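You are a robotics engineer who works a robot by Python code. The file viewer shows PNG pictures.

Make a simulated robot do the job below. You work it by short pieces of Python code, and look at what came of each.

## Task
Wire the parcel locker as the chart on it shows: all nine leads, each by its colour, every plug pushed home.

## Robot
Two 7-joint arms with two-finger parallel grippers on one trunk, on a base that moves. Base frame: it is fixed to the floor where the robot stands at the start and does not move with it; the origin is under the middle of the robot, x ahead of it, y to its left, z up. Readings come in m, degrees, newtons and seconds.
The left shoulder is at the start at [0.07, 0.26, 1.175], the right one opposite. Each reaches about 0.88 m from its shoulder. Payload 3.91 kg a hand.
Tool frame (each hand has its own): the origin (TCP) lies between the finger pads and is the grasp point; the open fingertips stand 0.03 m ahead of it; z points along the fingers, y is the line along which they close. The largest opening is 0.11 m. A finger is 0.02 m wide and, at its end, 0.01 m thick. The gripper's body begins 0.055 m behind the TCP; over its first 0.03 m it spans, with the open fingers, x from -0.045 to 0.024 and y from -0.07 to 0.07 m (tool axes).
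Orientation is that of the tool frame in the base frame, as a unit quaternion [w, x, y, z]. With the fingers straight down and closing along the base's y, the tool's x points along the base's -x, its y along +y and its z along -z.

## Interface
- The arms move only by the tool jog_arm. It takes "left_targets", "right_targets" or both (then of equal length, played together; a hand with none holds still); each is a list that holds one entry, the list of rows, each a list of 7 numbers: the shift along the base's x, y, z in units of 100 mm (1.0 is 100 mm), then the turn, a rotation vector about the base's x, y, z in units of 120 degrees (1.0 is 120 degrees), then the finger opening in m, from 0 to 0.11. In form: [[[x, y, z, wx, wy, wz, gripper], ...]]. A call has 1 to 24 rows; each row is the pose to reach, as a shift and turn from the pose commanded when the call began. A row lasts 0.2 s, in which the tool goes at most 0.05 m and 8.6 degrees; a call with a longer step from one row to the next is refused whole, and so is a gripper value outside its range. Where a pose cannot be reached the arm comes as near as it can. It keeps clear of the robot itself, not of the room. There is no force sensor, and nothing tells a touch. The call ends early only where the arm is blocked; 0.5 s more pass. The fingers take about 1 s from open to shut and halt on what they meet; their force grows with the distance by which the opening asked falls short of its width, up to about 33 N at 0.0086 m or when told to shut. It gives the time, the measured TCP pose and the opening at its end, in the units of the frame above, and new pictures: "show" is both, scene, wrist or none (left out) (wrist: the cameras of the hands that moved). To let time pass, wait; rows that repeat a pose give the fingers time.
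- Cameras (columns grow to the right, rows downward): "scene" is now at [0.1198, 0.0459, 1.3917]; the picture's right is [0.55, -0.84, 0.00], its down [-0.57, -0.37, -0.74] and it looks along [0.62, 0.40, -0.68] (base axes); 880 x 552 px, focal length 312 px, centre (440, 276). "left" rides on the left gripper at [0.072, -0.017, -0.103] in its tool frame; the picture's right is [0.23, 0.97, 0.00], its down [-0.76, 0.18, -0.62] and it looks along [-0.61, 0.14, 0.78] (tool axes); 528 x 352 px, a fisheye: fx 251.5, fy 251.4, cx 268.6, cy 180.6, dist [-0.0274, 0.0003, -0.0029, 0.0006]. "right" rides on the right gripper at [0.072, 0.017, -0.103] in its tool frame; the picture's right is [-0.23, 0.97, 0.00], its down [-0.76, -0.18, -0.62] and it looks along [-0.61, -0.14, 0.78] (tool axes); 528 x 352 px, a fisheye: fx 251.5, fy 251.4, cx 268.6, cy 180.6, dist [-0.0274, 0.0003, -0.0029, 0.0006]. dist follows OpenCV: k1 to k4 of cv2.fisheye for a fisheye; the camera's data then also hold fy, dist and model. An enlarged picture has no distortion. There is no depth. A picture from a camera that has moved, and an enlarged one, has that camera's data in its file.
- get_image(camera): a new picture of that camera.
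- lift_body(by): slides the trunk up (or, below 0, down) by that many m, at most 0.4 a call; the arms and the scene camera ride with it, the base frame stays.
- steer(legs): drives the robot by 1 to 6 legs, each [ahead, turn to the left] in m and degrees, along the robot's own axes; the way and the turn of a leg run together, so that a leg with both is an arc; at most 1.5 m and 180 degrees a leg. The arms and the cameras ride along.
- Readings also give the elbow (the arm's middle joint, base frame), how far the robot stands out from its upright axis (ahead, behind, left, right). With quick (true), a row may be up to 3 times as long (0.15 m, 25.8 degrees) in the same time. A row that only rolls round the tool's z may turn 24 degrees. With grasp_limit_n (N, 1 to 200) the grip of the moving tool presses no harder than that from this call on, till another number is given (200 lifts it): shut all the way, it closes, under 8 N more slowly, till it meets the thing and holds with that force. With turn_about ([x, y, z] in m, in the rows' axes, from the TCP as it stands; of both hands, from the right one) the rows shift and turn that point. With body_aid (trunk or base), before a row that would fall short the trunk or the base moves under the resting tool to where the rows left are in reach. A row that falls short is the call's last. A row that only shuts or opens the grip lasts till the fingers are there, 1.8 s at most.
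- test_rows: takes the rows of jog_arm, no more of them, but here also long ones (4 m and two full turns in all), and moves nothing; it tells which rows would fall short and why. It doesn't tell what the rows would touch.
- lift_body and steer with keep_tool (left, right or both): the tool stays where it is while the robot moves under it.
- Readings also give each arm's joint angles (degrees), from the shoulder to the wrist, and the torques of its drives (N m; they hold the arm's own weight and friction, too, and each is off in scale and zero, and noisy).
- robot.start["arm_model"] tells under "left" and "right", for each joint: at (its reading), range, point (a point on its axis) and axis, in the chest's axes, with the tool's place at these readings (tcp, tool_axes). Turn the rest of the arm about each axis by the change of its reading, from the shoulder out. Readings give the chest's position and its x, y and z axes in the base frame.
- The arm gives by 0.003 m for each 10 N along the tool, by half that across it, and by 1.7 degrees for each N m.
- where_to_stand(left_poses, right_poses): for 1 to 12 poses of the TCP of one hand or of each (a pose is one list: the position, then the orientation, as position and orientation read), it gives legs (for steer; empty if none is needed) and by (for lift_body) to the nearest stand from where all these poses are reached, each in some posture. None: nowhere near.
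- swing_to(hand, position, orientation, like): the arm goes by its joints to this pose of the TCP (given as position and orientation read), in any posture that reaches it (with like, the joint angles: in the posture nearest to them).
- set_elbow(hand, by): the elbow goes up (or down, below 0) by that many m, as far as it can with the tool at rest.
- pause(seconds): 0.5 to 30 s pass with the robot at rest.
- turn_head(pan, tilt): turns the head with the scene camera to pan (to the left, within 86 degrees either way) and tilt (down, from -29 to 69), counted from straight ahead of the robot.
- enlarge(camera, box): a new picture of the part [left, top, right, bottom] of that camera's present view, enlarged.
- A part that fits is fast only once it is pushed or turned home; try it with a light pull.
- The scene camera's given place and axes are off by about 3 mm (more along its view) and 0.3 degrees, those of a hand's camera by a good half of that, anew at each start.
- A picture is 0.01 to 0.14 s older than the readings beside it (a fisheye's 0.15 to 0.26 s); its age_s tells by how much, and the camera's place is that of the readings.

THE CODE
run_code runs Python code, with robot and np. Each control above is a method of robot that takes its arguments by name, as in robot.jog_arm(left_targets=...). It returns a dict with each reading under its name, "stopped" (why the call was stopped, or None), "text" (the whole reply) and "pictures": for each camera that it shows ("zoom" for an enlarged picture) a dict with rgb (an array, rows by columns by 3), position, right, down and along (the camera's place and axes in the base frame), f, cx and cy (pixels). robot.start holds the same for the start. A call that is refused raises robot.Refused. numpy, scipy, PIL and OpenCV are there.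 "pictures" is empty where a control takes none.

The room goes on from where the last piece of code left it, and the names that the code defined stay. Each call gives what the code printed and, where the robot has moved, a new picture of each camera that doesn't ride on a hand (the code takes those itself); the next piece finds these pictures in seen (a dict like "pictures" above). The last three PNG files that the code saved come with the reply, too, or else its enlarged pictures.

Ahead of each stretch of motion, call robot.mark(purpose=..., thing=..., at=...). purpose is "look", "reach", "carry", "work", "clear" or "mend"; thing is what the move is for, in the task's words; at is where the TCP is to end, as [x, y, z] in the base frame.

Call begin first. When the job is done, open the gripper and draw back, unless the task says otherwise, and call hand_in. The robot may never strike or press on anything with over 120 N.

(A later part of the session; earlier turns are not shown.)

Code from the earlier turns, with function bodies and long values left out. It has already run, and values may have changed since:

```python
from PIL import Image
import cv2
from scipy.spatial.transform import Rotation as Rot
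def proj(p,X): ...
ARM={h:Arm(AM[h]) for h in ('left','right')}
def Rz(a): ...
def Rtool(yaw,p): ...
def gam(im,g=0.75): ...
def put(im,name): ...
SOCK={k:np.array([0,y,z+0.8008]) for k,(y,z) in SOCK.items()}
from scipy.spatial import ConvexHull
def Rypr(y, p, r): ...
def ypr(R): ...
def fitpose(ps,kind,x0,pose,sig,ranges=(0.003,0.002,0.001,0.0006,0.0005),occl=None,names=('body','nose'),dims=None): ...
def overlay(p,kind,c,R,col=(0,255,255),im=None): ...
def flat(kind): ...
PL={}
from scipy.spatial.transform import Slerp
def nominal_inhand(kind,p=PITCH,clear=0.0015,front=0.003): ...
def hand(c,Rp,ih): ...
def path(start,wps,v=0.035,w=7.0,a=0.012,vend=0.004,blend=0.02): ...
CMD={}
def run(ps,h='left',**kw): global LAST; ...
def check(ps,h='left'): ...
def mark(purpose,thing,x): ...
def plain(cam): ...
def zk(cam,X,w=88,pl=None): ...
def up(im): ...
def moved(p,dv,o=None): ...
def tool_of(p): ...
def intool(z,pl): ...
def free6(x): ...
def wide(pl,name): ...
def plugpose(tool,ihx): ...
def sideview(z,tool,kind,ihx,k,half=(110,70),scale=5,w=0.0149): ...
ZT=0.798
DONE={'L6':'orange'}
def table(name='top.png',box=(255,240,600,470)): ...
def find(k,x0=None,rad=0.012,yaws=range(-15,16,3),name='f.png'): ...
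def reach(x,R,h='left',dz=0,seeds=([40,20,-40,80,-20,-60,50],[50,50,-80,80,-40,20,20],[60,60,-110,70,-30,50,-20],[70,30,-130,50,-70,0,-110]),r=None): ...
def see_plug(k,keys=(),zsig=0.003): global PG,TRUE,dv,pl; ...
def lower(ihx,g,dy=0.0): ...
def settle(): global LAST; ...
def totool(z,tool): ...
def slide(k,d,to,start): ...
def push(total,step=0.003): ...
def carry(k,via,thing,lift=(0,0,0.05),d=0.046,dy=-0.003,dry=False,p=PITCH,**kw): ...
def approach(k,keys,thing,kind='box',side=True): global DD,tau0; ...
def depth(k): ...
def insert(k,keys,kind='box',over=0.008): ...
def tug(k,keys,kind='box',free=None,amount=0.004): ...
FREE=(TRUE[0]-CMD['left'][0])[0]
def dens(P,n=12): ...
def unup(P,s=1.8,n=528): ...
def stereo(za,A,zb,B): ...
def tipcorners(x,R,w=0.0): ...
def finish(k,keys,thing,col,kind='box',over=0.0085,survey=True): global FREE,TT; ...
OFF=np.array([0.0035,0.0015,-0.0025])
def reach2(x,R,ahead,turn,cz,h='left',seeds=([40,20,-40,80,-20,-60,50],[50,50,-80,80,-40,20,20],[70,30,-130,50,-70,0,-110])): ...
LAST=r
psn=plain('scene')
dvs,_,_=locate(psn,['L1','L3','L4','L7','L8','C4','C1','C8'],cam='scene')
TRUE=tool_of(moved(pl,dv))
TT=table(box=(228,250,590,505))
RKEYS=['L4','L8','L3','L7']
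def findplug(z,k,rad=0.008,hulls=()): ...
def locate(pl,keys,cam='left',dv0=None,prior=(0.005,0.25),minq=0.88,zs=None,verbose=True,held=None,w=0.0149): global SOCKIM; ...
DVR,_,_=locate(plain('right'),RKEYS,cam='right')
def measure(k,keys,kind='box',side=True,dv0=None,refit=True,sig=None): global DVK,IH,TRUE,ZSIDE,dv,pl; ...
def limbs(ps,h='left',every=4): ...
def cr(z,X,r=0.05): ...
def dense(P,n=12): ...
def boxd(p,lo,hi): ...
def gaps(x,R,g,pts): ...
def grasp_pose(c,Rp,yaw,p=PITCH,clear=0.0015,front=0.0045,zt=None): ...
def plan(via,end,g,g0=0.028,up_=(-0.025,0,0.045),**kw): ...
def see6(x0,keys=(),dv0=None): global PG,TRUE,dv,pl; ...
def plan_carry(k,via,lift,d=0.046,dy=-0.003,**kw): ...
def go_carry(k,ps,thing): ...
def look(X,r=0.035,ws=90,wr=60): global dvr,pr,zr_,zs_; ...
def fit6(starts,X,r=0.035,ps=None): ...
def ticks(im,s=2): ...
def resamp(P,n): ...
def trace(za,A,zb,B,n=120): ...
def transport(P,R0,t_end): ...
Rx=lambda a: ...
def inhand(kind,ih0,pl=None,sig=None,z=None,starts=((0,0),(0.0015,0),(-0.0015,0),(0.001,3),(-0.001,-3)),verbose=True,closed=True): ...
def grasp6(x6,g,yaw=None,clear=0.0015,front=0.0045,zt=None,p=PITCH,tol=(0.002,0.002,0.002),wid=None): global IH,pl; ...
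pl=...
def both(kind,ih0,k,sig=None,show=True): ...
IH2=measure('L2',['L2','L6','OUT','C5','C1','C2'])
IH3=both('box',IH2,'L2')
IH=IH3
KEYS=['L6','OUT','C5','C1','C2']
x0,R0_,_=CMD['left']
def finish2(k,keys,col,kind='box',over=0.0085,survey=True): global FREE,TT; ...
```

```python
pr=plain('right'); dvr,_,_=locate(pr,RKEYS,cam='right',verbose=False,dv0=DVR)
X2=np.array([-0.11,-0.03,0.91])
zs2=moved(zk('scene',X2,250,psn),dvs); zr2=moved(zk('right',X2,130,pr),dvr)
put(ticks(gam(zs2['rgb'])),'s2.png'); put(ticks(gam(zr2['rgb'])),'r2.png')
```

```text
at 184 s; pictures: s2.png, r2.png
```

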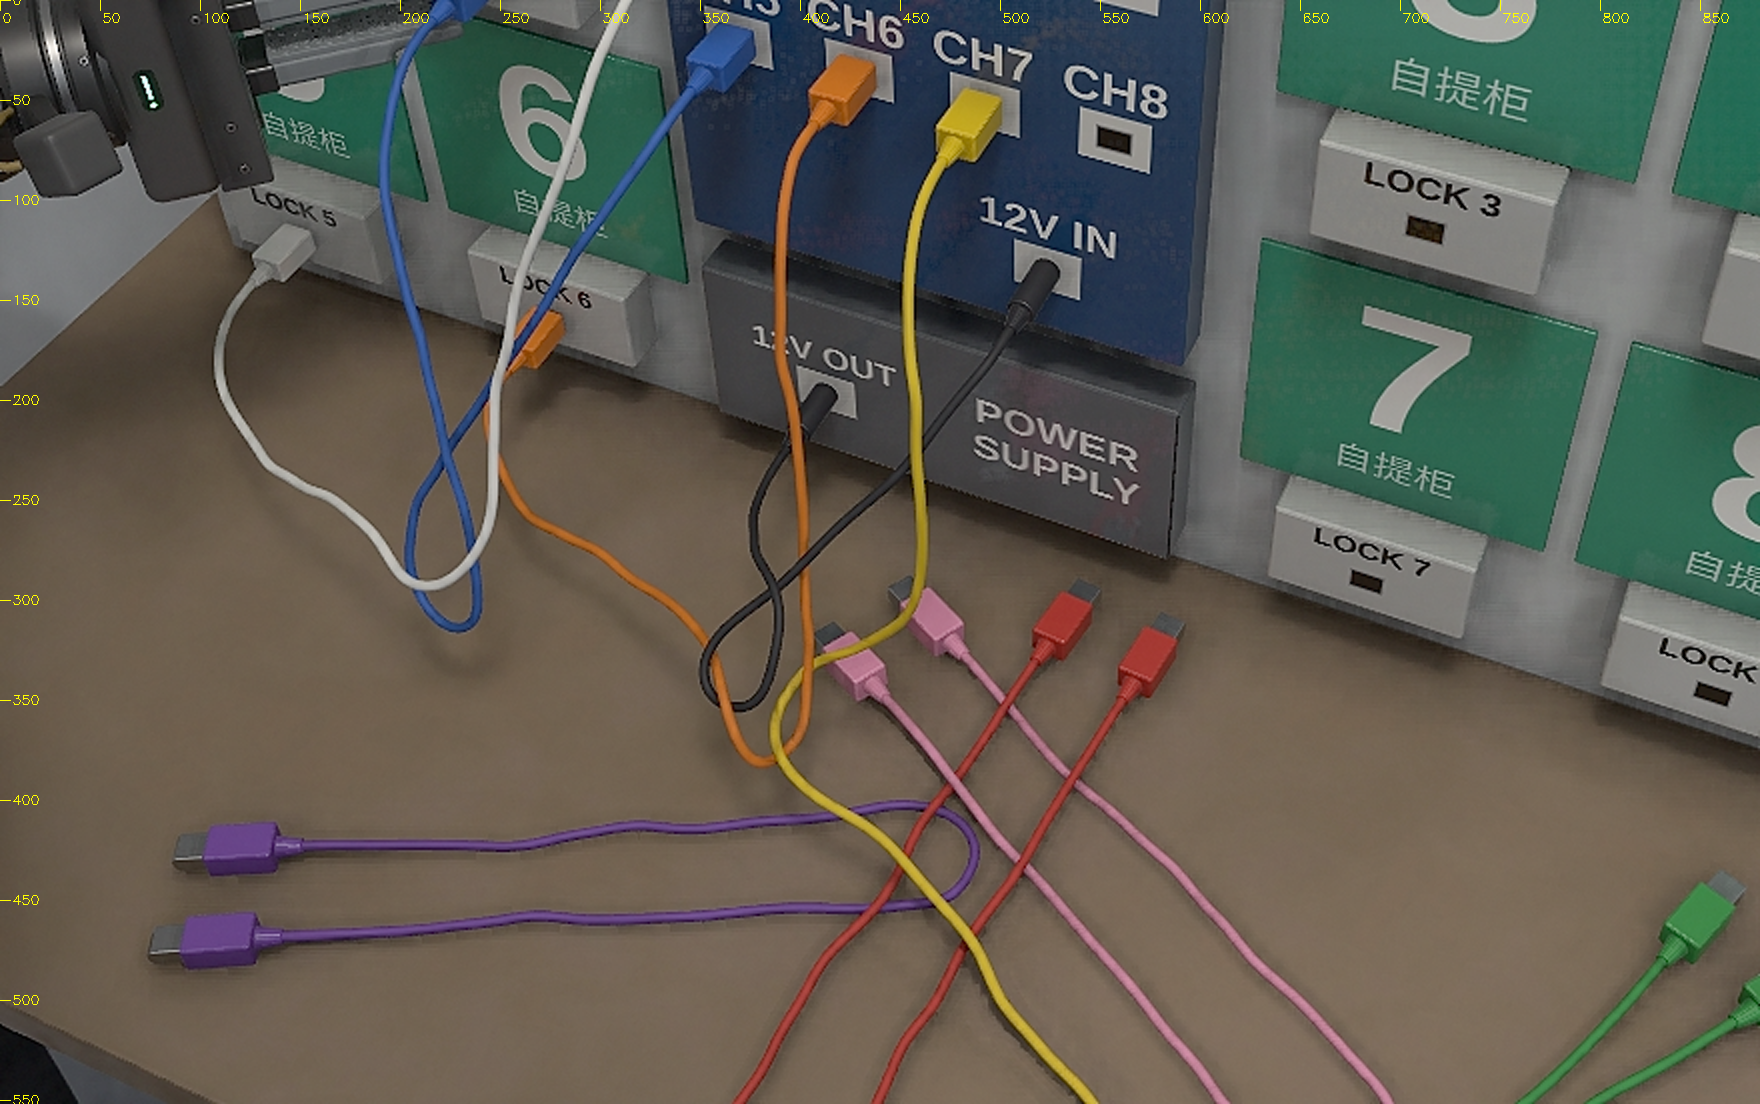

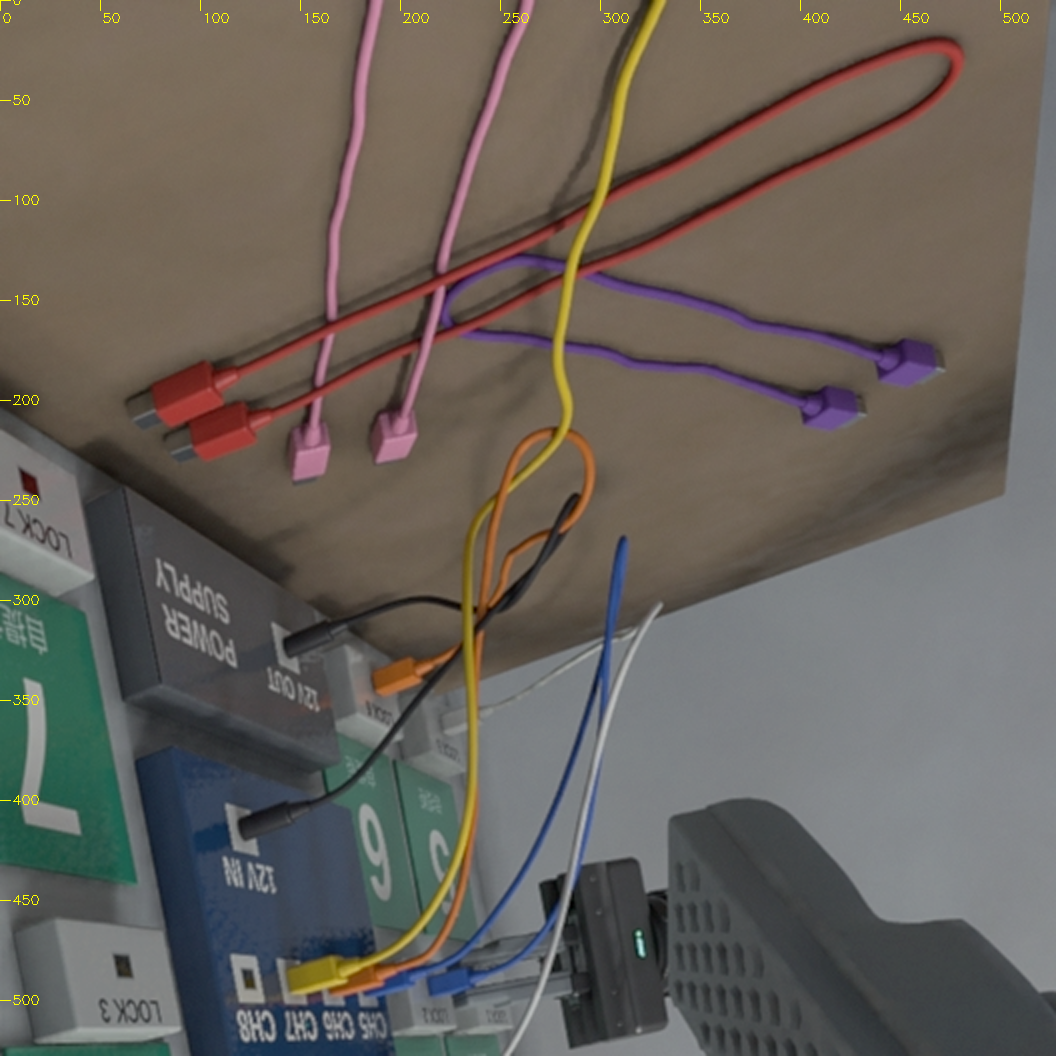

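```python
H=lambda P:np.array(P,float)/2
YE=trace(zs2,H([(948,160),(922,195),(910,260),(911,350),(917,450),(922,540),(917,600),(895,632),(850,652),(805,670),(780,710),(780,760),(810,795),(870,828),(910,870),(965,928),(1000,995),(1090,1100)]),
         zr2,H([(360,966),(400,947),(440,900),(465,830),(472,740),(468,640),(470,550),(482,510),(515,482),(555,450),(568,410),(560,360),(566,290),(580,240),(600,195),(618,110),(655,0)]))
OR=trace(zs2,H([(822,122),(795,160),(782,240),(783,340),(797,430),(803,530),(806,620),(806,700),(797,740),(770,762),(745,750),(725,700),(705,635),(670,600),(600,553),(530,517),(500,470),(488,410),(505,372)]),
         zr2,H([(395,970),(430,955),(455,915),(472,840),(477,740),(482,630),(492,530),(510,465),(535,437),(560,432),(585,450),(588,490),(570,525),(540,538),(512,555),(500,590),(480,630),(440,660)]))
BK=trace(zs2,H([(1012,335),(975,385),(900,470),(820,550),(770,595),(725,630),(706,670),(718,700),(745,708)]),zr2,H([(305,807),(340,790),(385,740),(440,670),(490,610),(535,565),(565,520),(577,497)]),60)
print(YE[::7].round(3)); print(OR[::8].round(3)); print(BK[::7].round(3))
for k in ('red1','red2','pink1','pink2','yellow2','purple1','purple2','green1','green2'):
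    c,R=flat('box')(PL[k]); x,Rg=grasp_pose(c,R,PL[k][2])
    print(k,x.round(3),'Y',gaps(x,Rg,0.026,YE),'O',min(gaps(x,Rg,0.026,OR).values()),'K',min(gaps(x,Rg,0.026,BK).values()),reach(x,Rg,seeds=([40,20,-40,80,-20,-60,50],[50,50,-80,80,-40,20,20],[60,60,-110,70,-30,50,-20],[70,30,-130,50,-70,0,-110],[30,30,-30,100,20,-70,100])))
```

```text
max epipolar miss 0.0179
max epipolar miss 0.0034
max epipolar miss 0.0035
[[-0.039 -0.027  1.044]
 [-0.062 -0.028  1.037]
 [-0.082 -0.034  1.024]
 [-0.097 -0.042  1.007]
 [-0.108 -0.048  0.986]
 [-0.115 -0.052  0.961]
 [-0.119 -0.054  0.935]
 [-0.122 -0.053  0.91 ]
 [-0.125 -0.039  0.88 ]
 [-0.13  -0.012  0.855]
 [-0.149 -0.005  0.846]
 [-0.169 -0.018  0.839]
 [-0.176 -0.043  0.836]
 [-0.181 -0.068  0.831]
 [-0.189 -0.091  0.824]
 [-0.2   -0.112  0.819]
 [-0.212 -0.128  0.813]
 [-0.221 -0.143  0.804]
 [-0.228 -0.163  0.802]
 [-0.227 -0.168  0.799]]
[[-0.039  0.024  1.044]
 [-0.064  0.023  1.034]
 [-0.081  0.018  1.01 ]
 [-0.092  0.013  0.983]
 [-0.1    0.006  0.957]
 [-0.107  0.002  0.932]
 [-0.115 -0.001  0.906]
 [-0.122 -0.004  0.881]
 [-0.131 -0.007  0.858]
 [-0.146 -0.012  0.84 ]
 [-0.168 -0.011  0.841]
 [-0.17   0.004  0.859]
 [-0.147  0.025  0.865]
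 [-0.122  0.065  0.852]
 [-0.108  0.107  0.843]
 [-0.095  0.15   0.836]
 [-0.071  0.181  0.845]]
[[-0.038 -0.053  0.967]
 [-0.055 -0.051  0.964]
 [-0.071 -0.042  0.95 ]
 [-0.085 -0.031  0.934]
 [-0.099 -0.02   0.919]
 [-0.112 -0.009  0.905]
 [-0.127  0.004  0.891]
 [-0.141  0.018  0.877]
 [-0.155  0.022  0.863]
 [-0.165  0.004  0.862]]
red1 [-0.055 -0.074  0.828] Y {'finger': 33, 'rail': 0, 'body': 0, 'cam': 7} O 4 K 10 (60, [25, 39, -44, 84, -17, -44, 69])
red2 [-0.059 -0.115  0.828] Y {'finger': 52, 'rail': 10, 'body': 12, 'cam': 16} O 45 K 27 (57, [25, 34, -45, 85, -13, -50, 67])
pink1 [-0.1   -0.022  0.828] Y {'finger': 4, 'rail': 0, 'body': 0, 'cam': 54} O 10 K 12 (20, [29, 28, -52, 78, 15, -95, 96])
pink2 [-0.066 -0.042  0.828] Y {'finger': 25, 'rail': 0, 'body': 7, 'cam': 80} O 16 K 12 (24, [33, 24, -52, 70, 16, -91, 92])
yellow2 [-0.269 -0.243  0.828] Y {'finger': 71, 'rail': 60, 'body': 63, 'cam': 32} O 100 K 114 (43, [53, 40, -91, 91, -41, 8, 30])
purple1 [-0.257  0.156  0.828] Y {'finger': 148, 'rail': 121, 'body': 64, 'cam': 35} O 13 K 9 (9, [74, 37, -136, 74, -75, -6, -98])
purple2 [-0.293  0.138  0.828] Y {'finger': 150, 'rail': 122, 'body': 81, 'cam': 42} O 25 K 29 (8, [75, 38, -137, 83, -76, -8, -89])
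green1 [-0.089 -0.345  0.828] Y {'finger': 183, 'rail': 152, 'body': 158, 'cam': 133} O 254 K 238 (38, [35, 15, -62, 77, -8, -53, 61])
green2 [-0.106 -0.383  0.828] Y {'finger': 204, 'rail': 169, 'body': 183, 'cam': 168} O 291 K 277 (34, [36, 11, -66, 76, -4, -56, 61])
at 184 s; pictures: none, as the robot has not moved
```

```python
BL2=trace(zs2,H([(432,20),(400,75),(385,170),(398,270),(430,390),(462,500),(476,580),(460,628)]),zr2,H([(475,980),(520,955),(560,905),(588,820),(603,720),(612,640),(622,545)]),60)
WH3=trace(zs2,H([(622,0),(590,85),(552,200),(515,300),(495,420),(490,520),(460,570),(425,585)]),zr2,H([(508,1053),(545,980),(570,880),(600,740),(625,665),(660,605)]),60)
print(BL2[::8].round(3)); print(WH3[::8].round(3))
STR=np.vstack([BL2,WH3,YE,OR,BK])
im=find('yellow2'); X=flat('box')(PL['yellow2'])[0]+[0.004,0.012,0]; look(X); Y2=fit6([[*PL['yellow2'][:2],0.8045,PL['yellow2'][2],0,0]],X)
xg,Rg=grasp_pose(*free6(Y2),Y2[3]); xp=xg+[0,0,0.014]-Rg[:,2]*0.014-OFF
x0,R0_,_=CMD['left']; SL=Slerp([0,1],Rot.from_matrix([R0_,Rg]))
wps=[(x0+[-0.04,0.045,0.005],R0_,0.025),(np.array([-0.20,0.22,1.04]),SL(0.3).as_matrix(),0.025),(np.array([-0.28,0.0,0.97]),SL(0.8).as_matrix(),0.025),(xp+[0.0,0.025,0.03],Rg,0.024),(xp,Rg,0.024)]
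ps=path((x0,R0_,0.025),wps,blend=0.025,v=0.045,w=8.0); check(ps); limbs(ps)
for x,R,g in ps: print(x,gaps(x+OFF,R,g,STR))
```

```text
max epipolar miss 0.0066
max epipolar miss 0.0073
[[-0.035  0.196  1.039]
 [-0.065  0.192  1.03 ]
 [-0.091  0.184  1.01 ]
 [-0.109  0.172  0.985]
 [-0.122  0.159  0.958]
 [-0.136  0.145  0.932]
 [-0.146  0.134  0.903]
 [-0.156  0.126  0.874]]
[[-0.066  0.083  1.098]
 [-0.084  0.086  1.078]
 [-0.099  0.092  1.05 ]
 [-0.111  0.102  1.019]
 [-0.12   0.112  0.987]
 [-0.132  0.117  0.956]
 [-0.146  0.113  0.928]
 [-0.163  0.114  0.903]]
yellow2 [  -0.2796   -0.2739 -108.979 ] 0.83
[  -0.279    -0.2739    0.8031 -108.5337   -0.1995   -2.034 ] 0.49
rows 25 max err 0.0001 min margin 22 end q [ 55.  43. -91.  96. -41.   7.  34.]
shoulder [-0.6  -0.07  1.33] elbow end [-0.32  0.12  1.16] max x -0.32 wrist end [-0.23 -0.12  1.  ] max x -0.18
[-0.0477  0.2254  1.0433] {'finger': 11, 'rail': 64, 'body': 89, 'cam': 98}
[-0.0612  0.2405  1.045 ] {'finger': 20, 'rail': 83, 'body': 108, 'cam': 118}
[-0.0819  0.2596  1.0471] {'finger': 40, 'rail': 109, 'body': 136, 'cam': 145}
[-0.1058  0.2553  1.0461] {'finger': 41, 'rail': 119, 'body': 148, 'cam': 162}
[-0.1293  0.2464  1.0446] {'finger': 42, 'rail': 126, 'body': 156, 'cam': 175}
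[-0.1529  0.2376  1.0431] {'finger': 47, 'rail': 131, 'body': 161, 'cam': 189}
[-0.1765  0.2288  1.0415] {'finger': 56, 'rail': 130, 'body': 161, 'cam': 202}
[-0.1985  0.218   1.0392] {'finger': 69, 'rail': 124, 'body': 159, 'cam': 212}
[-0.2096  0.1936  1.0316] {'finger': 70, 'rail': 102, 'body': 140, 'cam': 204}
[-0.2192  0.1673  1.0232] {'finger': 73, 'rail': 80, 'body': 121, 'cam': 189}
[-0.2288  0.1409  1.0148] {'finger': 74, 'rail': 64, 'body': 105, 'cam': 175}
[-0.2383  0.1145  1.0064] {'finger': 83, 'rail': 62, 'body': 94, 'cam': 161}
[-0.2479  0.0882  0.9981] {'finger': 92, 'rail': 63, 'body': 91, 'cam': 150}
[-0.2575  0.0618  0.9897] {'finger': 98, 'rail': 64, 'body': 90, 'cam': 137}
[-0.2671  0.0355  0.9813] {'finger': 105, 'rail': 73, 'body': 90, 'cam': 125}
[-0.2765  0.0089  0.9728] {'finger': 117, 'rail': 80, 'body': 96, 'cam': 117}
[-0.2786 -0.0271  0.9591] {'finger': 118, 'rail': 95, 'body': 92, 'cam': 105}
[-0.2765 -0.0686  0.9425] {'finger': 106, 'rail': 91, 'body': 85, 'cam': 101}
[-0.2745 -0.1101  0.9259] {'finger': 89, 'rail': 79, 'body': 84, 'cam': 98}
[-0.2724 -0.1516  0.9093] {'finger': 78, 'rail': 81, 'body': 88, 'cam': 84}
[-0.2706 -0.1862  0.8954] {'finger': 75, 'rail': 101, 'body': 85, 'cam': 83}
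[-0.2695 -0.2114  0.8822] {'finger': 81, 'rail': 100, 'body': 85, 'cam': 75}
[-0.2694 -0.2257  0.8678] {'finger': 82, 'rail': 89, 'body': 83, 'cam': 64}
[-0.2694 -0.2337  0.8584] {'finger': 81, 'rail': 81, 'body': 81, 'cam': 55}
[-0.2694 -0.2362  0.8554] {'finger': 81, 'rail': 79, 'body': 81, 'cam': 52}
at 184 s; pictures: k.png, f.png
```

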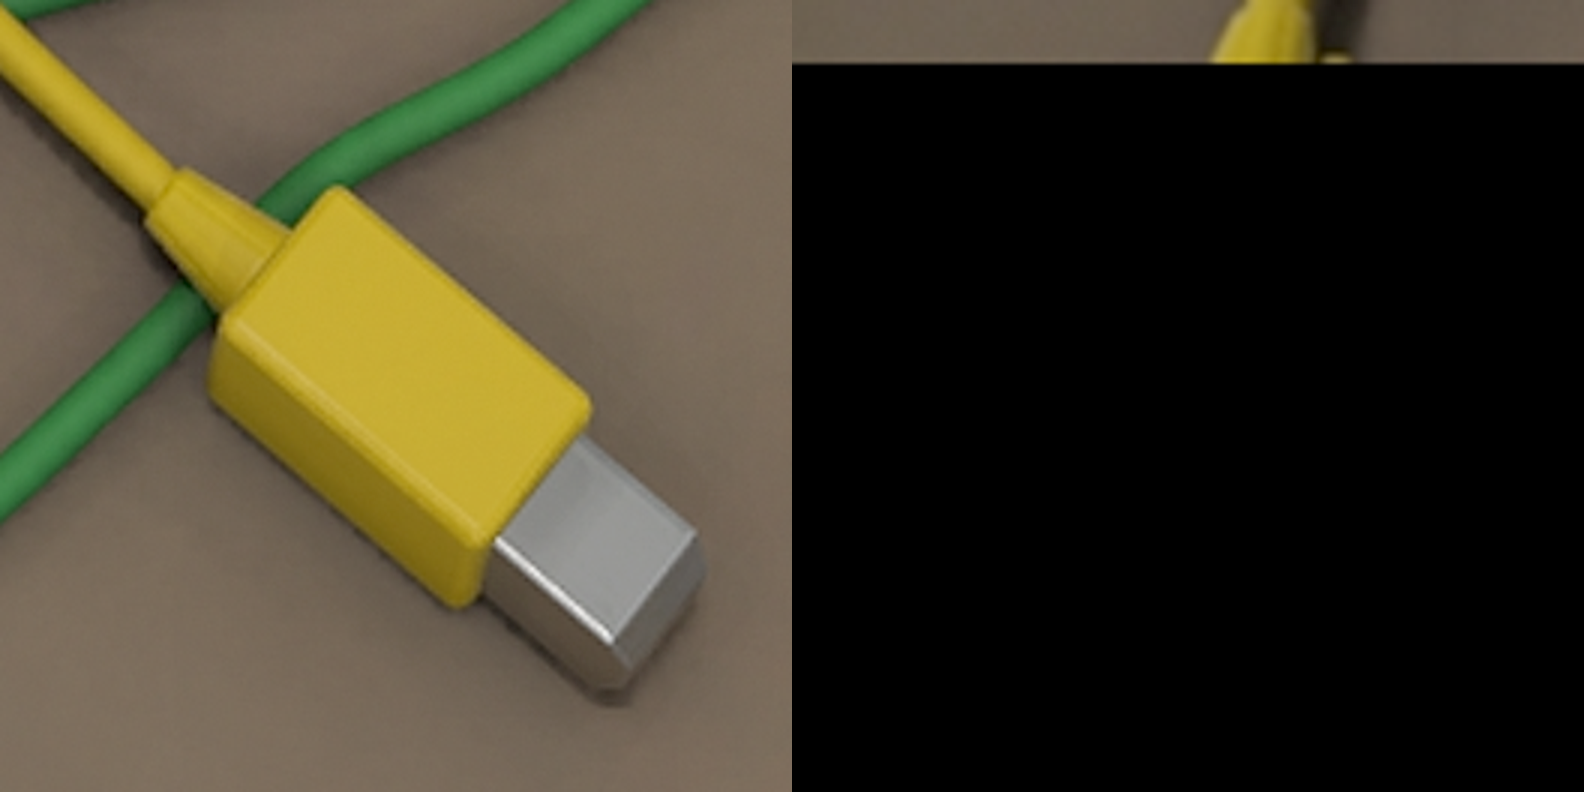

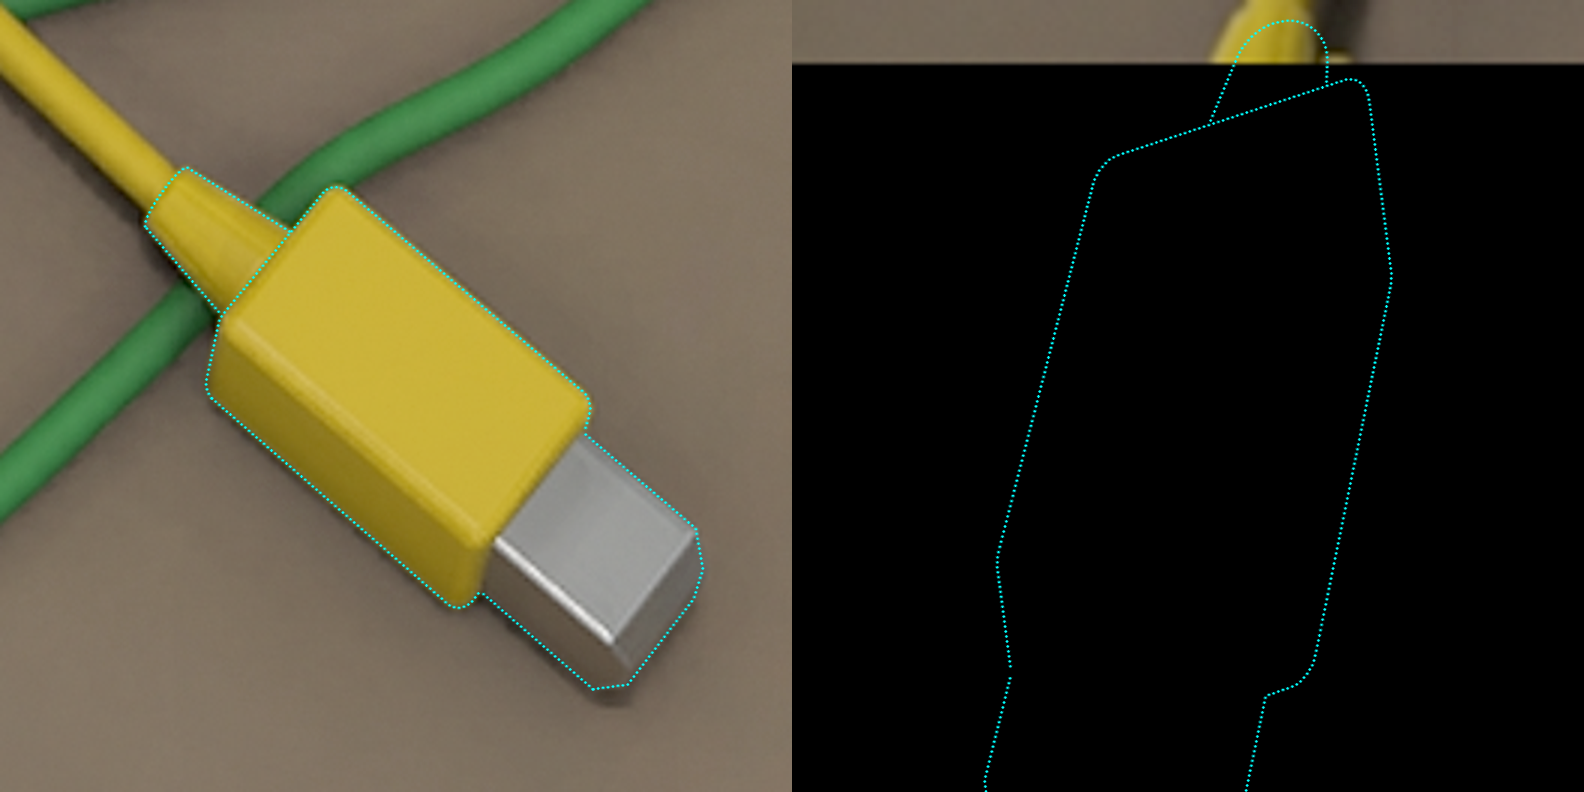

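```python
wps=[(x0+[-0.04,0.045,0.005],R0_,0.025),(np.array([-0.19,0.21,1.04]),SL(0.33).as_matrix(),0.025),(np.array([-0.275,0.0,0.965]),SL(0.85).as_matrix(),0.025),(xp+[0.0,0.025,0.025],Rg,0.023),(xp,Rg,0.023)]
ps=path((x0,R0_,0.025),wps,blend=0.025,v=0.046,w=8.3); print(len(ps),min(min(gaps(x+OFF,R,g,STR).values()) for x,R,g in ps[2:]))
if len(ps)<=24:
    mark('clear','blue lead',x0+[-0.04,0.045,0.005]); run([(x0,R0_,0.025)])
    check(ps); mark('reach','yellow lead',xg); run(ps); settle(); zg=see_plug('yellow2')
```

```text
26 37
at 184 s; pictures: none, as the robot has not moved
```

```python
wps=[(x0+[-0.04,0.045,0.005],R0_,0.025),(np.array([-0.19,0.21,1.04]),SL(0.26).as_matrix(),0.025),(np.array([-0.275,0.0,0.965]),SL(0.65).as_matrix(),0.025),(xp+[0.0,0.025,0.025],Rg,0.023),(xp,Rg,0.023)]
ps=path((x0,R0_,0.025),wps,blend=0.025,v=0.044,w=8.2); print(len(ps),min(min(gaps(x+OFF,R,g,STR).values()) for x,R,g in ps[2:]))
if len(ps)<=24:
    mark('clear','blue lead',x0+[-0.04,0.045,0.005]); run([(x0,R0_,0.025)])
    check(ps); mark('reach','yellow lead',xg); run(ps); settle(); zg=see_plug('yellow2')
```

```text
23 38
t=185.2 rows=1 off=[3.4 0.5 1.1] rot=[ 0.23  0.13 -0.05] w=0.0247 q=[47.2, 56.5, -49.2, 19.1, -37.5, 79.4, 122.5] cz=1.3286
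rows 23 max err 0.0001 min margin 22 end q [ 55.  43. -91.  96. -41.   7.  34.]
every row is in reach
t=190.6 rows=23 off=[ 1.9  0.4 -0.5] rot=[-0.12 -0.34  0.35] w=0.0231 q=[44.8, 41.6, -73.2, 94.3, -53.0, 3.0, 28.2] cz=1.3286
  settled t=191.1 off=[ 2.   0.4 -0.7] w=0.0231
yellow2 [  -0.2808   -0.2764    0.8079 -108.4181] q 0.39 sd [0.0001 0.0005 0.0002] scene [  -0.2796   -0.2739 -108.979 ] | free [  -0.2807   -0.2757    0.8081 -108.3866   -0.6627   -3.3042] 0.91
at 191 s; pictures: scene, g.png
```

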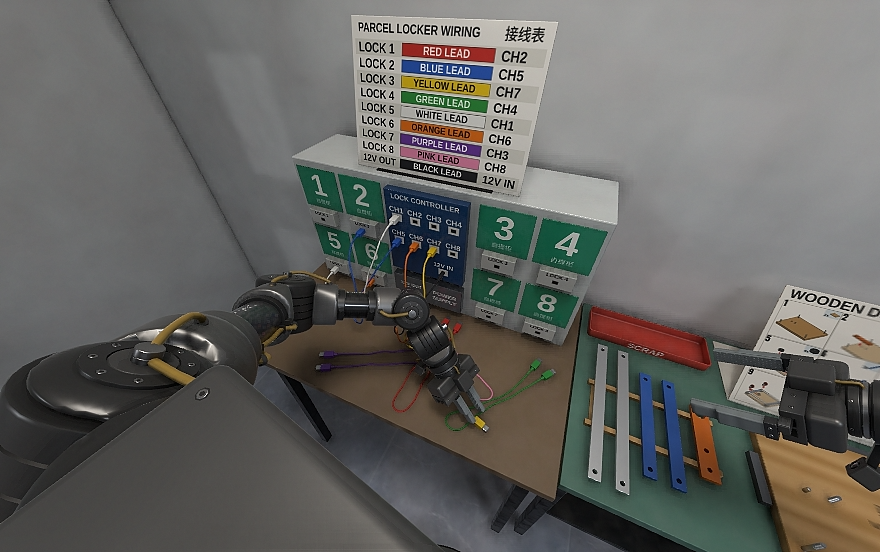

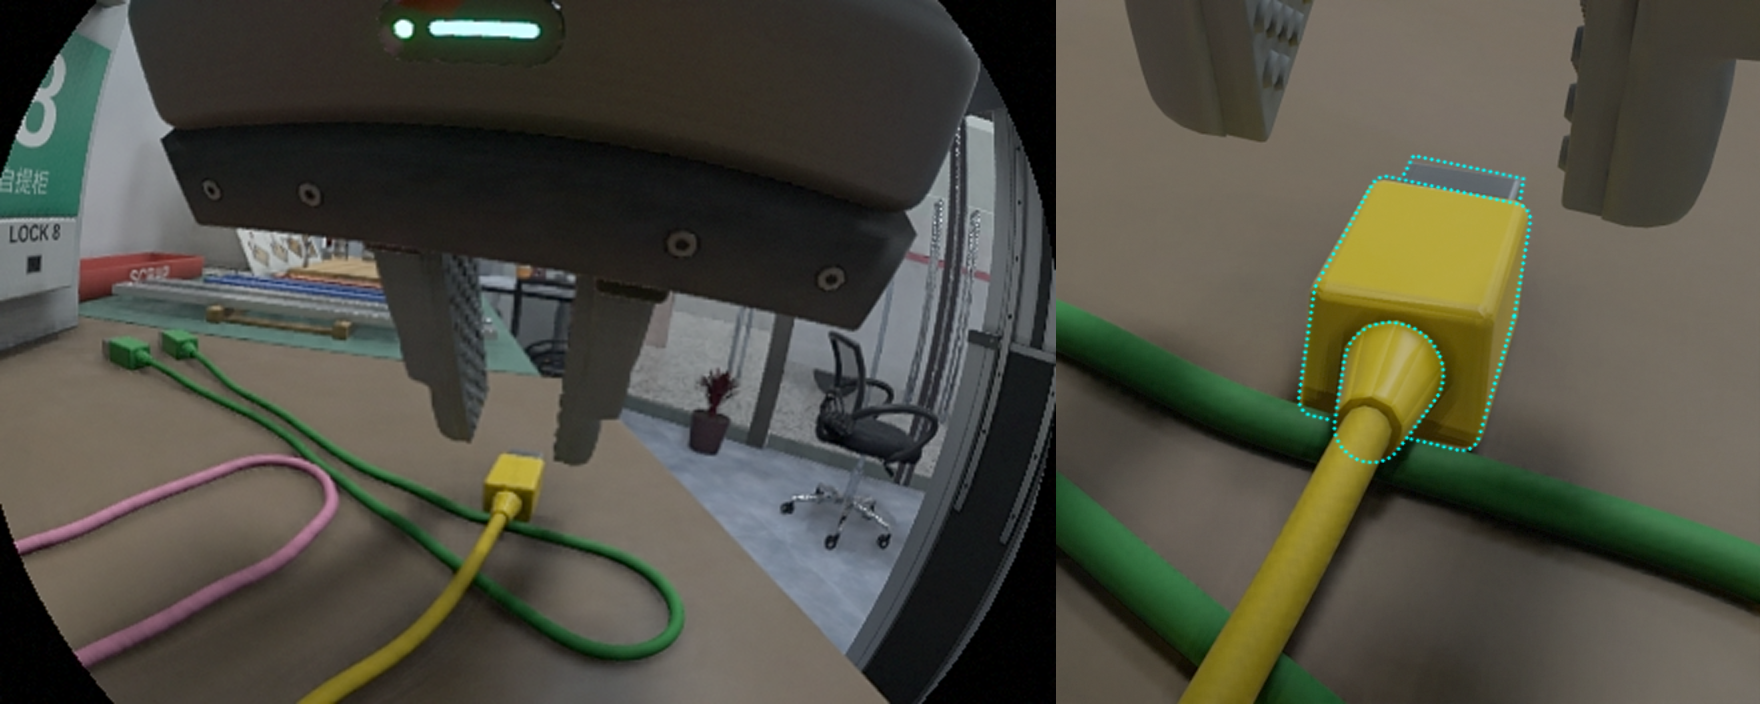

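```python
ok=grasp6(np.array([-0.2807,-0.2757,0.8081,-108.4,-0.66,-3.3]),0.023,clear=0.003,front=0.004,zt=0.8011); print(ok)
xk,Rk=hand(np.array([-0.318,0.045,ZT+0.0065+0.0015]),Rz(-120),IH); xk=xk-OFF; x0,R0_,_=CMD['left']
wps=[(x0+[-0.005,0,0.08],R0_,0.0),(np.array([-0.345,-0.06,0.95]),Rtool(-125,42),0.0),(np.array([-0.33,0.125,0.90]),Rtool(-130,42),0.0),(xk+[0,0.008,0.02],Rk,0.0),(xk,Rk,0.0)]
ps=path(CMD['left'],wps,blend=0.025,v=0.04,w=8.0); check(ps); limbs(ps)
for x,R,g in ps: print(x,gaps(x+OFF,R,g,np.vstack([BL2,WH3,OR,BK])),'tail-hook',np.linalg.norm(x+R@(IH[0]+IH[1]@[-0.037,0,0])-[-0.14,0,0.85]).round(2))
```

```text
move mm [ -3.2  -7.2 -21.6]
t=192.2 rows=4 off=[ 1.7 -0.1  0.2] rot=[ 0.08 -0.4   0.26] w=0.0231 q=[43.7, 39.4, -74.2, 90.9, -52.0, 2.6, 26.3] cz=1.3286
  settled t=192.8 off=[ 1.6 -0.2  0.2] w=0.0231
  in hand: d mm [ 7.83 -0.81 -3.95] ypr [-2.74 -0.41  3.78] q 0.63 sd [0.99 0.14 0.32] [0.53 0.32 0.49] others [0.64, 0.54, 0.49]
NOT CLOSED [ 0.0078 -0.001  -0.004 ]
False
rows 28 max err 0.2556 min margin 1 end q [  45.   21. -146.    5.    3.  114.   95.]
shoulder [-0.6  -0.07  1.33] elbow end [-0.35  0.01  1.06] max x -0.25 wrist end [-0.12  0.08  0.86] max x -0.08
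[-0.2731 -0.2435  0.842 ] {'finger': 210, 'rail': 182, 'body': 125, 'cam': 102} tail-hook 0.27
[-0.2744 -0.2435  0.862 ] {'finger': 214, 'rail': 188, 'body': 133, 'cam': 108} tail-hook 0.27
[-0.2764 -0.2432  0.8936] {'finger': 224, 'rail': 192, 'body': 146, 'cam': 123} tail-hook 0.27
[-0.2843 -0.2252  0.917 ] {'finger': 221, 'rail': 185, 'body': 150, 'cam': 127} tail-hook 0.27
[-0.2975 -0.1892  0.9245] {'finger': 203, 'rail': 171, 'body': 143, 'cam': 118} tail-hook 0.25
[-0.3109 -0.1529  0.9316] {'finger': 189, 'rail': 163, 'body': 140, 'cam': 116} tail-hook 0.23
[-0.3242 -0.1166  0.9388] {'finger': 182, 'rail': 159, 'body': 130, 'cam': 122} tail-hook 0.22
[-0.3375 -0.0803  0.9459] {'finger': 181, 'rail': 155, 'body': 127, 'cam': 127} tail-hook 0.22
[-0.3434 -0.0433  0.9453] {'finger': 175, 'rail': 146, 'body': 123, 'cam': 115} tail-hook 0.22
[-0.3406 -0.0054  0.9353] {'finger': 164, 'rail': 131, 'body': 116, 'cam': 101} tail-hook 0.21
[-0.3375  0.0324  0.925 ] {'finger': 153, 'rail': 117, 'body': 114, 'cam': 93} tail-hook 0.2
[-0.3344  0.0703  0.9148] {'finger': 136, 'rail': 97, 'body': 110, 'cam': 96} tail-hook 0.21
[-0.3314  0.1076  0.9046] {'finger': 125, 'rail': 86, 'body': 104, 'cam': 109} tail-hook 0.22
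[-0.3278  0.122   0.8966] {'finger': 117, 'rail': 75, 'body': 95, 'cam': 113} tail-hook 0.23
[-0.3238  0.1173  0.8903] {'finger': 106, 'rail': 60, 'body': 73, 'cam': 103} tail-hook 0.22
[-0.3198  0.1123  0.8841] {'finger': 97, 'rail': 45, 'body': 44, 'cam': 93} tail-hook 0.22
[-0.3159  0.1074  0.8778] {'finger': 89, 'rail': 35, 'body': 15, 'cam': 81} tail-hook 0.22
[-0.3119  0.1024  0.8716] {'finger': 82, 'rail': 34, 'body': 0, 'cam': 65} tail-hook 0.21
[-0.3079  0.0974  0.8653] {'finger': 78, 'rail': 41, 'body': 0, 'cam': 48} tail-hook 0.21
[-0.3039  0.0925  0.8591] {'finger': 77, 'rail': 41, 'body': 0, 'cam': 31} tail-hook 0.21
[-0.2999  0.0875  0.8528] {'finger': 78, 'rail': 45, 'body': 0, 'cam': 17} tail-hook 0.2
[-0.296   0.0825  0.8466] {'finger': 77, 'rail': 47, 'body': 0, 'cam': 13} tail-hook 0.2
[-0.292   0.0776  0.8403] {'finger': 76, 'rail': 44, 'body': 0, 'cam': 8} tail-hook 0.19
[-0.2882  0.0729  0.8345] {'finger': 77, 'rail': 40, 'body': 0, 'cam': 1} tail-hook 0.19
[-0.2854  0.0691  0.8294] {'finger': 78, 'rail': 36, 'body': 0, 'cam': 0} tail-hook 0.19
[-0.2841  0.0647  0.8204] {'finger': 81, 'rail': 37, 'body': 0, 'cam': 1} tail-hook 0.18
[-0.2838  0.0607  0.8109] {'finger': 85, 'rail': 34, 'body': 0, 'cam': 11} tail-hook 0.18
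[-0.2838  0.0594  0.8075] {'finger': 87, 'rail': 33, 'body': 0, 'cam': 14} tail-hook 0.18
at 193 s; pictures: scene, h.png
```

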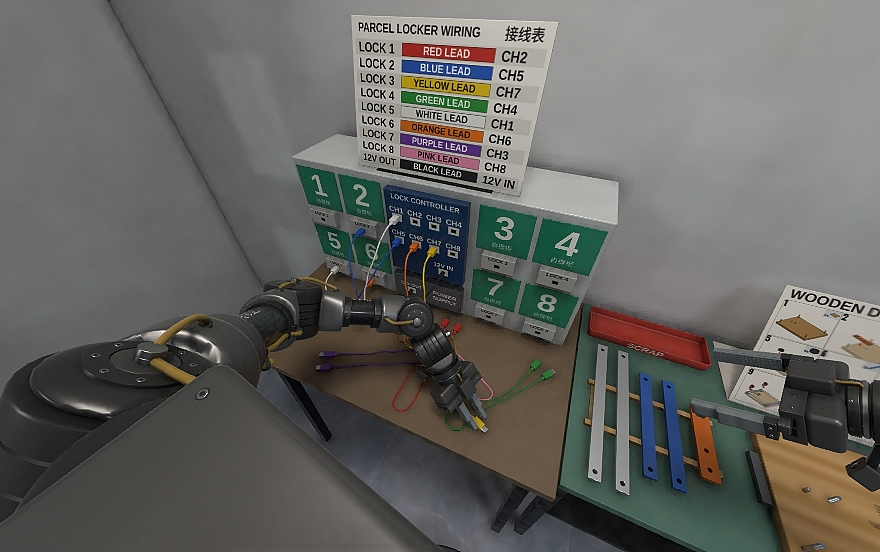

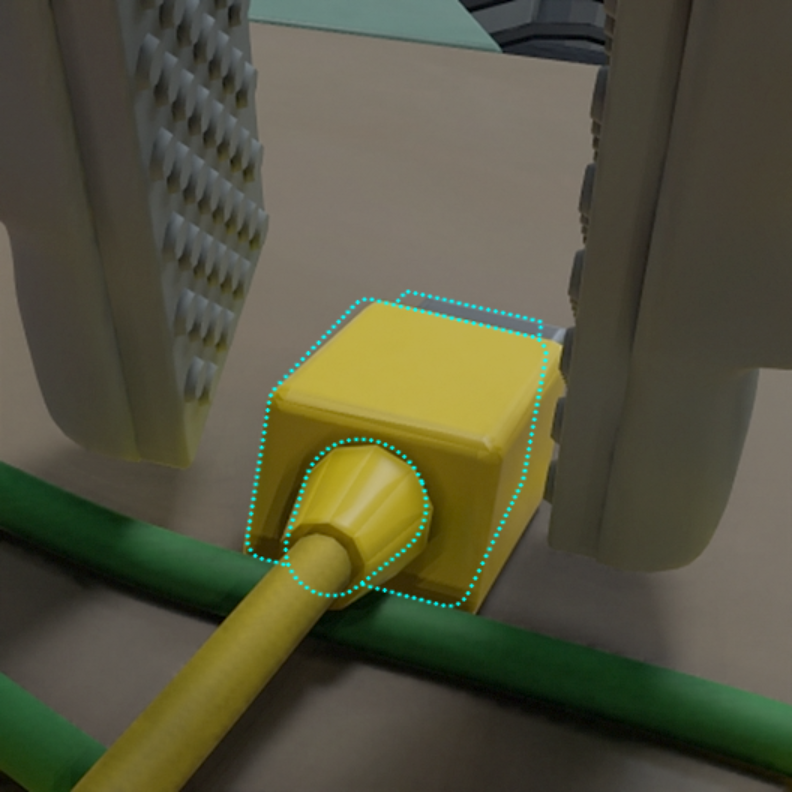

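```python
pl=plain('left'); Rt=Rtool(0,42); ihn=nominal_inhand('box',clear=0.003,front=0.004); best=None
for yw in (-6,-10):
    c0=ihn[0]+Rt.T@[0.001,-0.003,0]
    ih1,z,im=inhand('box',(c0,Rt.T@Rypr(yw,0,0)),pl,closed=False,starts=((0,0),(-0.001,0)))
    print((Rt@(ih1[0]-ihn[0])*1000).round(1),ypr(Rt@ih1[1]).round(1))
put(np.hstack([im,cv2.resize(up(gam(pl['rgb'])),(1188,792),interpolation=cv2.INTER_CUBIC)]),'h.png')
```

```text
in hand: d mm [-0.81 -0.33 -1.18] ypr [ 1.32 -3.52 -0.62] q 0.75 sd [0.7  0.12 0.22] [0.33 0.32 0.5 ] others [0.75, 0.75]
[ 0.2 -3.2 -1.2] [-4.7 -3.5 -0.6]
  in hand: d mm [-0.99 -0.41 -1.07] ypr [ 5.37 -3.33 -0.58] q 0.73 sd [0.65 0.15 0.21] [0.32 0.3  0.51] others [0.76, 0.73]
[-0.  -3.2 -1.1] [-4.6 -3.3 -0.6]
at 193 s; pictures: h.png
```

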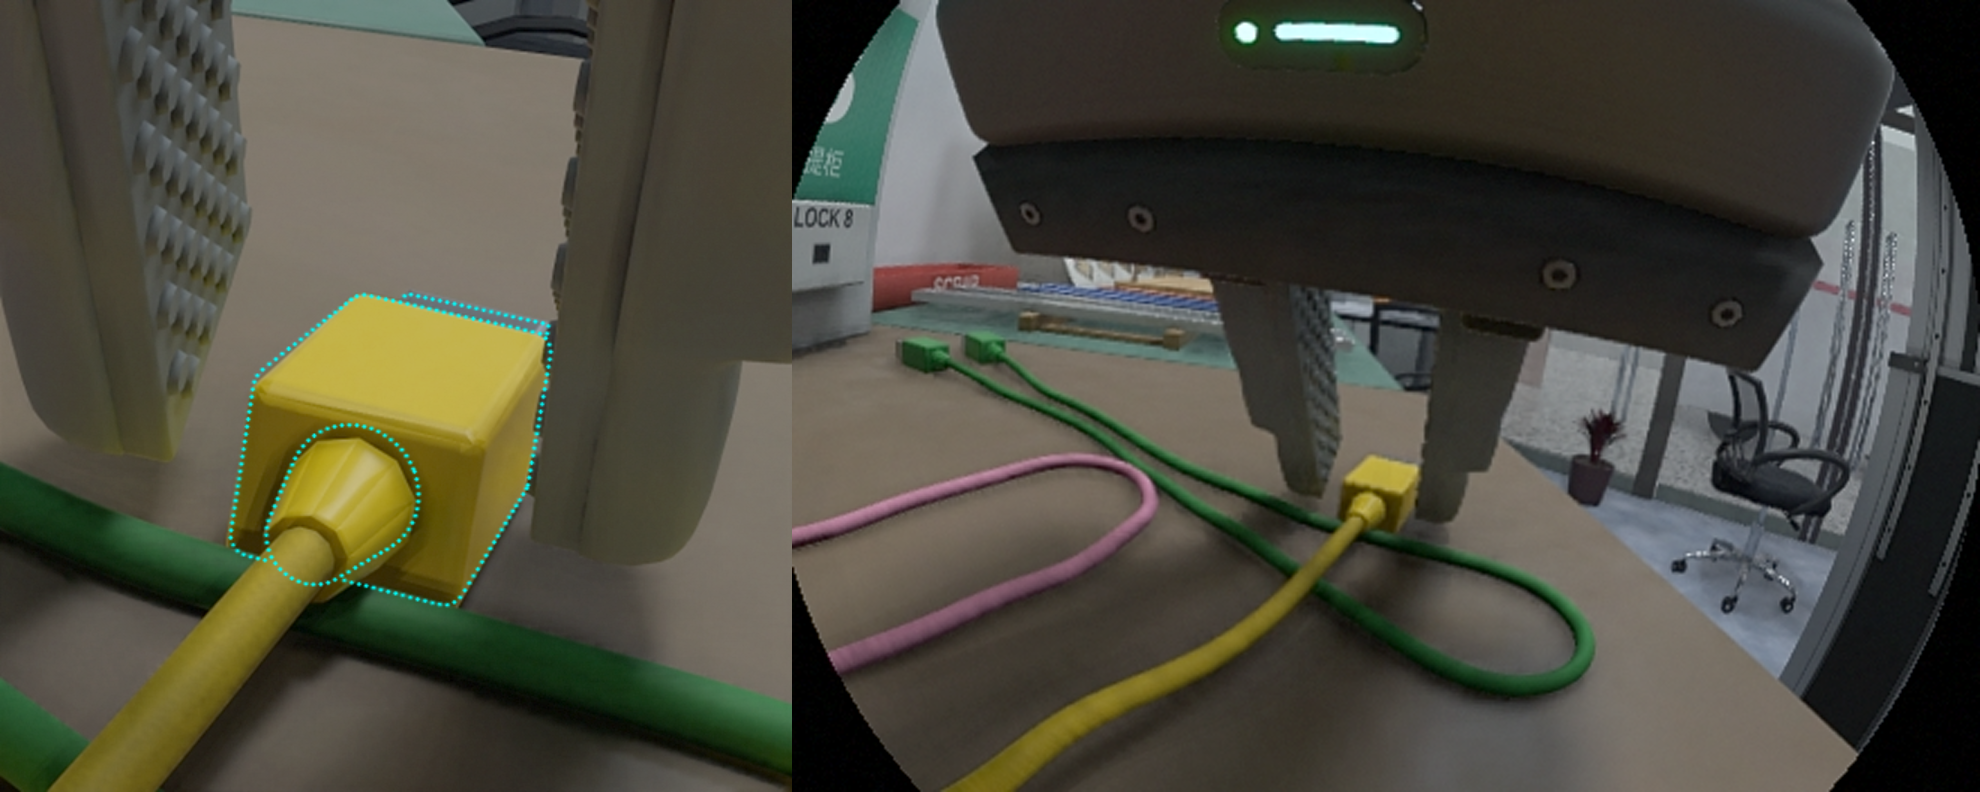

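```python
x0,R0_,_=CMD['left']; run([(x0,R0_,0.0)]); settle()
c_=ih1[0].copy(); c_[1]=-0.0003
pl=plain('left'); IH,z,im2=inhand('box',(c_,Rt.T@Rypr(0,-3.4,0)),pl,sig=(0.0006,0.0008,0.002,0.6,3,0.5),starts=((0,0),(0.001,0),(0,3))); put(im2,'h.png'); print(ypr(Rt@IH[1]))
xk,Rk=hand(np.array([-0.318,0.045,ZT+0.0065+0.0015]),Rz(-120),IH); xk=xk-OFF; x0,R0_,_=CMD['left']
wps=[(x0+[-0.005,0,0.08],R0_,0.0),(np.array([-0.345,-0.06,0.95]),Rtool(-122,43),0.0),(np.array([-0.33,0.125,0.90]),Rtool(-125,44),0.0),(xk+[0,0.008,0.02],Rk,0.0),(xk,Rk,0.0)]
ps=path(CMD['left'],wps,blend=0.025,v=0.04,w=8.0); check(ps); limbs(ps)
for x,R,g in ps: print(x,gaps(x+OFF,R,g,np.vstack([BL2,WH3,OR,BK])),'tail-hook',np.linalg.norm(x+R@(IH[0]+IH[1]@[-0.037,0,0])-[-0.14,0,0.85]).round(2))
```

```text
t=193.4 rows=1 off=[ 1.7 -0.2 -0. ] rot=[ 0.08 -0.4   0.26] w=0.0149 q=[43.7, 39.4, -74.2, 90.9, -51.9, 2.6, 26.3] cz=1.3286
  settled t=193.9 off=[ 1.8 -0.3  0.1] w=0.0148
  in hand: d mm [0.57 0.16 0.47] ypr [1.05 0.91 0.54] q 0.83 sd [0.45 0.13 0.13] [0.3  0.23 0.39] others [0.73, 0.73, 0.7]
[ 1.0485 -2.4913  0.6064]
rows 18 max err 0.0001 min margin 23 end q [  60.   62. -108.   72.  -52.   43.  -13.]
every row is in reach
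shoulder [-0.6  -0.07  1.33] elbow end [-0.38  0.21  1.22] max x -0.32 wrist end [-0.23  0.19  0.97] max x -0.23
[-0.2731 -0.2435  0.8421] {'finger': 210, 'rail': 182, 'body': 125, 'cam': 103} tail-hook 0.27
[-0.2744 -0.2435  0.8624] {'finger': 214, 'rail': 188, 'body': 133, 'cam': 109} tail-hook 0.27
[-0.2765 -0.2432  0.8943] {'finger': 224, 'rail': 192, 'body': 146, 'cam': 123} tail-hook 0.27
[-0.2847 -0.2242  0.9173] {'finger': 220, 'rail': 184, 'body': 149, 'cam': 127} tail-hook 0.27
[-0.2981 -0.1876  0.9248] {'finger': 202, 'rail': 170, 'body': 144, 'cam': 118} tail-hook 0.25
[-0.3116 -0.1509  0.932 ] {'finger': 188, 'rail': 162, 'body': 140, 'cam': 117} tail-hook 0.23
[-0.3251 -0.1141  0.9393] {'finger': 181, 'rail': 157, 'body': 130, 'cam': 125} tail-hook 0.22
[-0.3385 -0.0773  0.9464] {'finger': 181, 'rail': 153, 'body': 129, 'cam': 128} tail-hook 0.22
[-0.3433 -0.0398  0.9444] {'finger': 174, 'rail': 143, 'body': 126, 'cam': 117} tail-hook 0.22
[-0.3403 -0.0014  0.9342] {'finger': 163, 'rail': 130, 'body': 121, 'cam': 104} tail-hook 0.21
[-0.3371  0.0369  0.9238] {'finger': 150, 'rail': 111, 'body': 120, 'cam': 99} tail-hook 0.21
[-0.334   0.0752  0.9135] {'finger': 134, 'rail': 94, 'body': 110, 'cam': 104} tail-hook 0.21
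[-0.3306  0.1117  0.9026] {'finger': 125, 'rail': 83, 'body': 105, 'cam': 120} tail-hook 0.22
[-0.3205  0.1084  0.8829] {'finger': 109, 'rail': 65, 'body': 86, 'cam': 109} tail-hook 0.21
[-0.31    0.0899  0.8634] {'finger': 96, 'rail': 47, 'body': 67, 'cam': 89} tail-hook 0.19
[-0.3051  0.0786  0.8476] {'finger': 93, 'rail': 41, 'body': 55, 'cam': 80} tail-hook 0.19
[-0.3042  0.0733  0.8368] {'finger': 95, 'rail': 43, 'body': 50, 'cam': 78} tail-hook 0.18
[-0.3041  0.0717  0.8332] {'finger': 96, 'rail': 44, 'body': 48, 'cam': 78} tail-hook 0.18
at 194 s; pictures: scene, h.png
```

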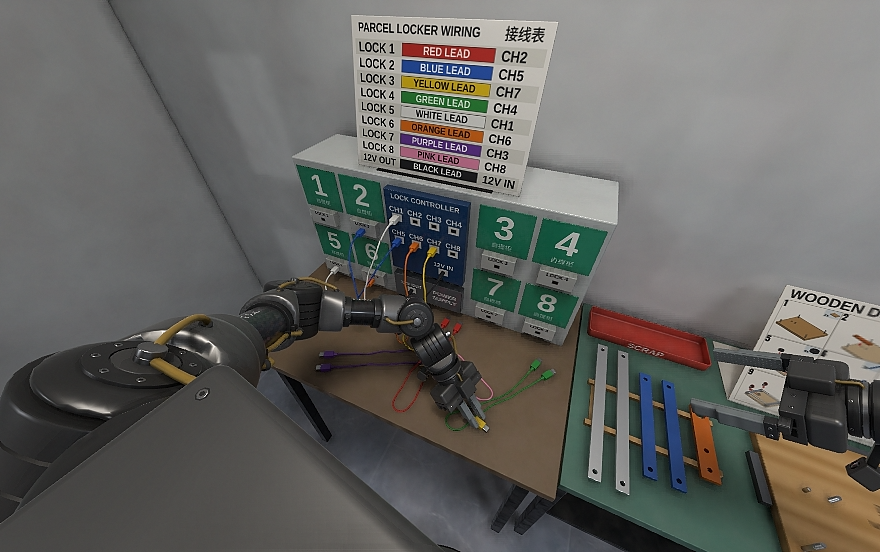

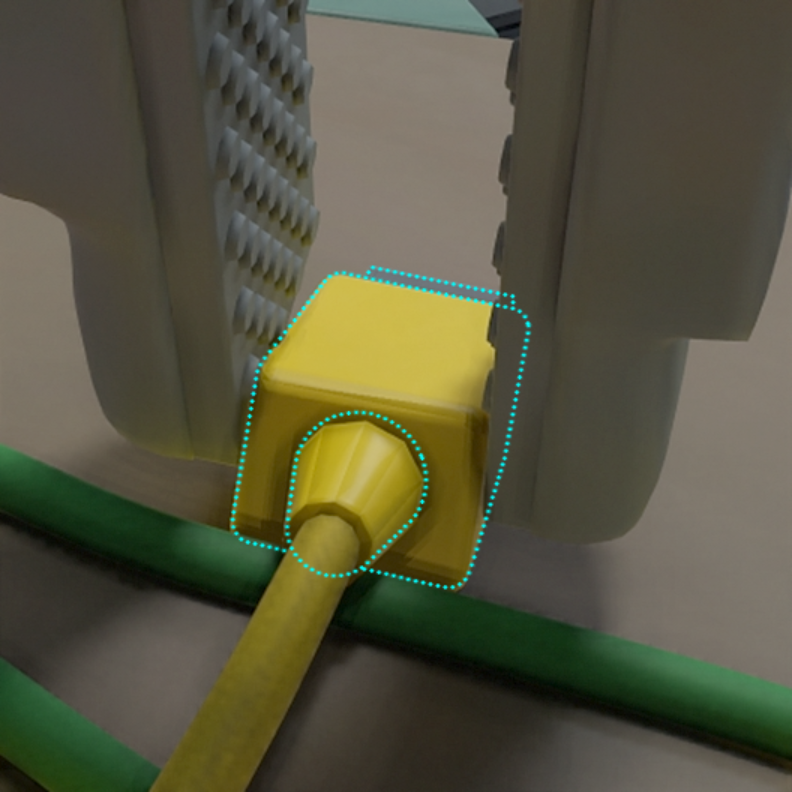

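```python
mark('carry','yellow lead',xk+OFF); run(ps); settle(); wide(plain('left'),'a.png'); TT=table()
pr=plain('right'); put(ticks(gam(zk('right',np.array([-0.18,-0.03,0.88]),170,pr)['rgb'])),'r2.png')
```

```text
t=197.9 rows=18 off=[2.7 0.6 0.3] rot=[-0.22 -0.12  0.21] w=0.0148 q=[48.3, 61.0, -86.0, 66.8, -68.1, 36.9, -22.5] cz=1.3257
  settled t=198.4 off=[2.7 0.7 0.6] w=0.0148
at 198 s; pictures: scene, a.png, top.png, r2.png
```

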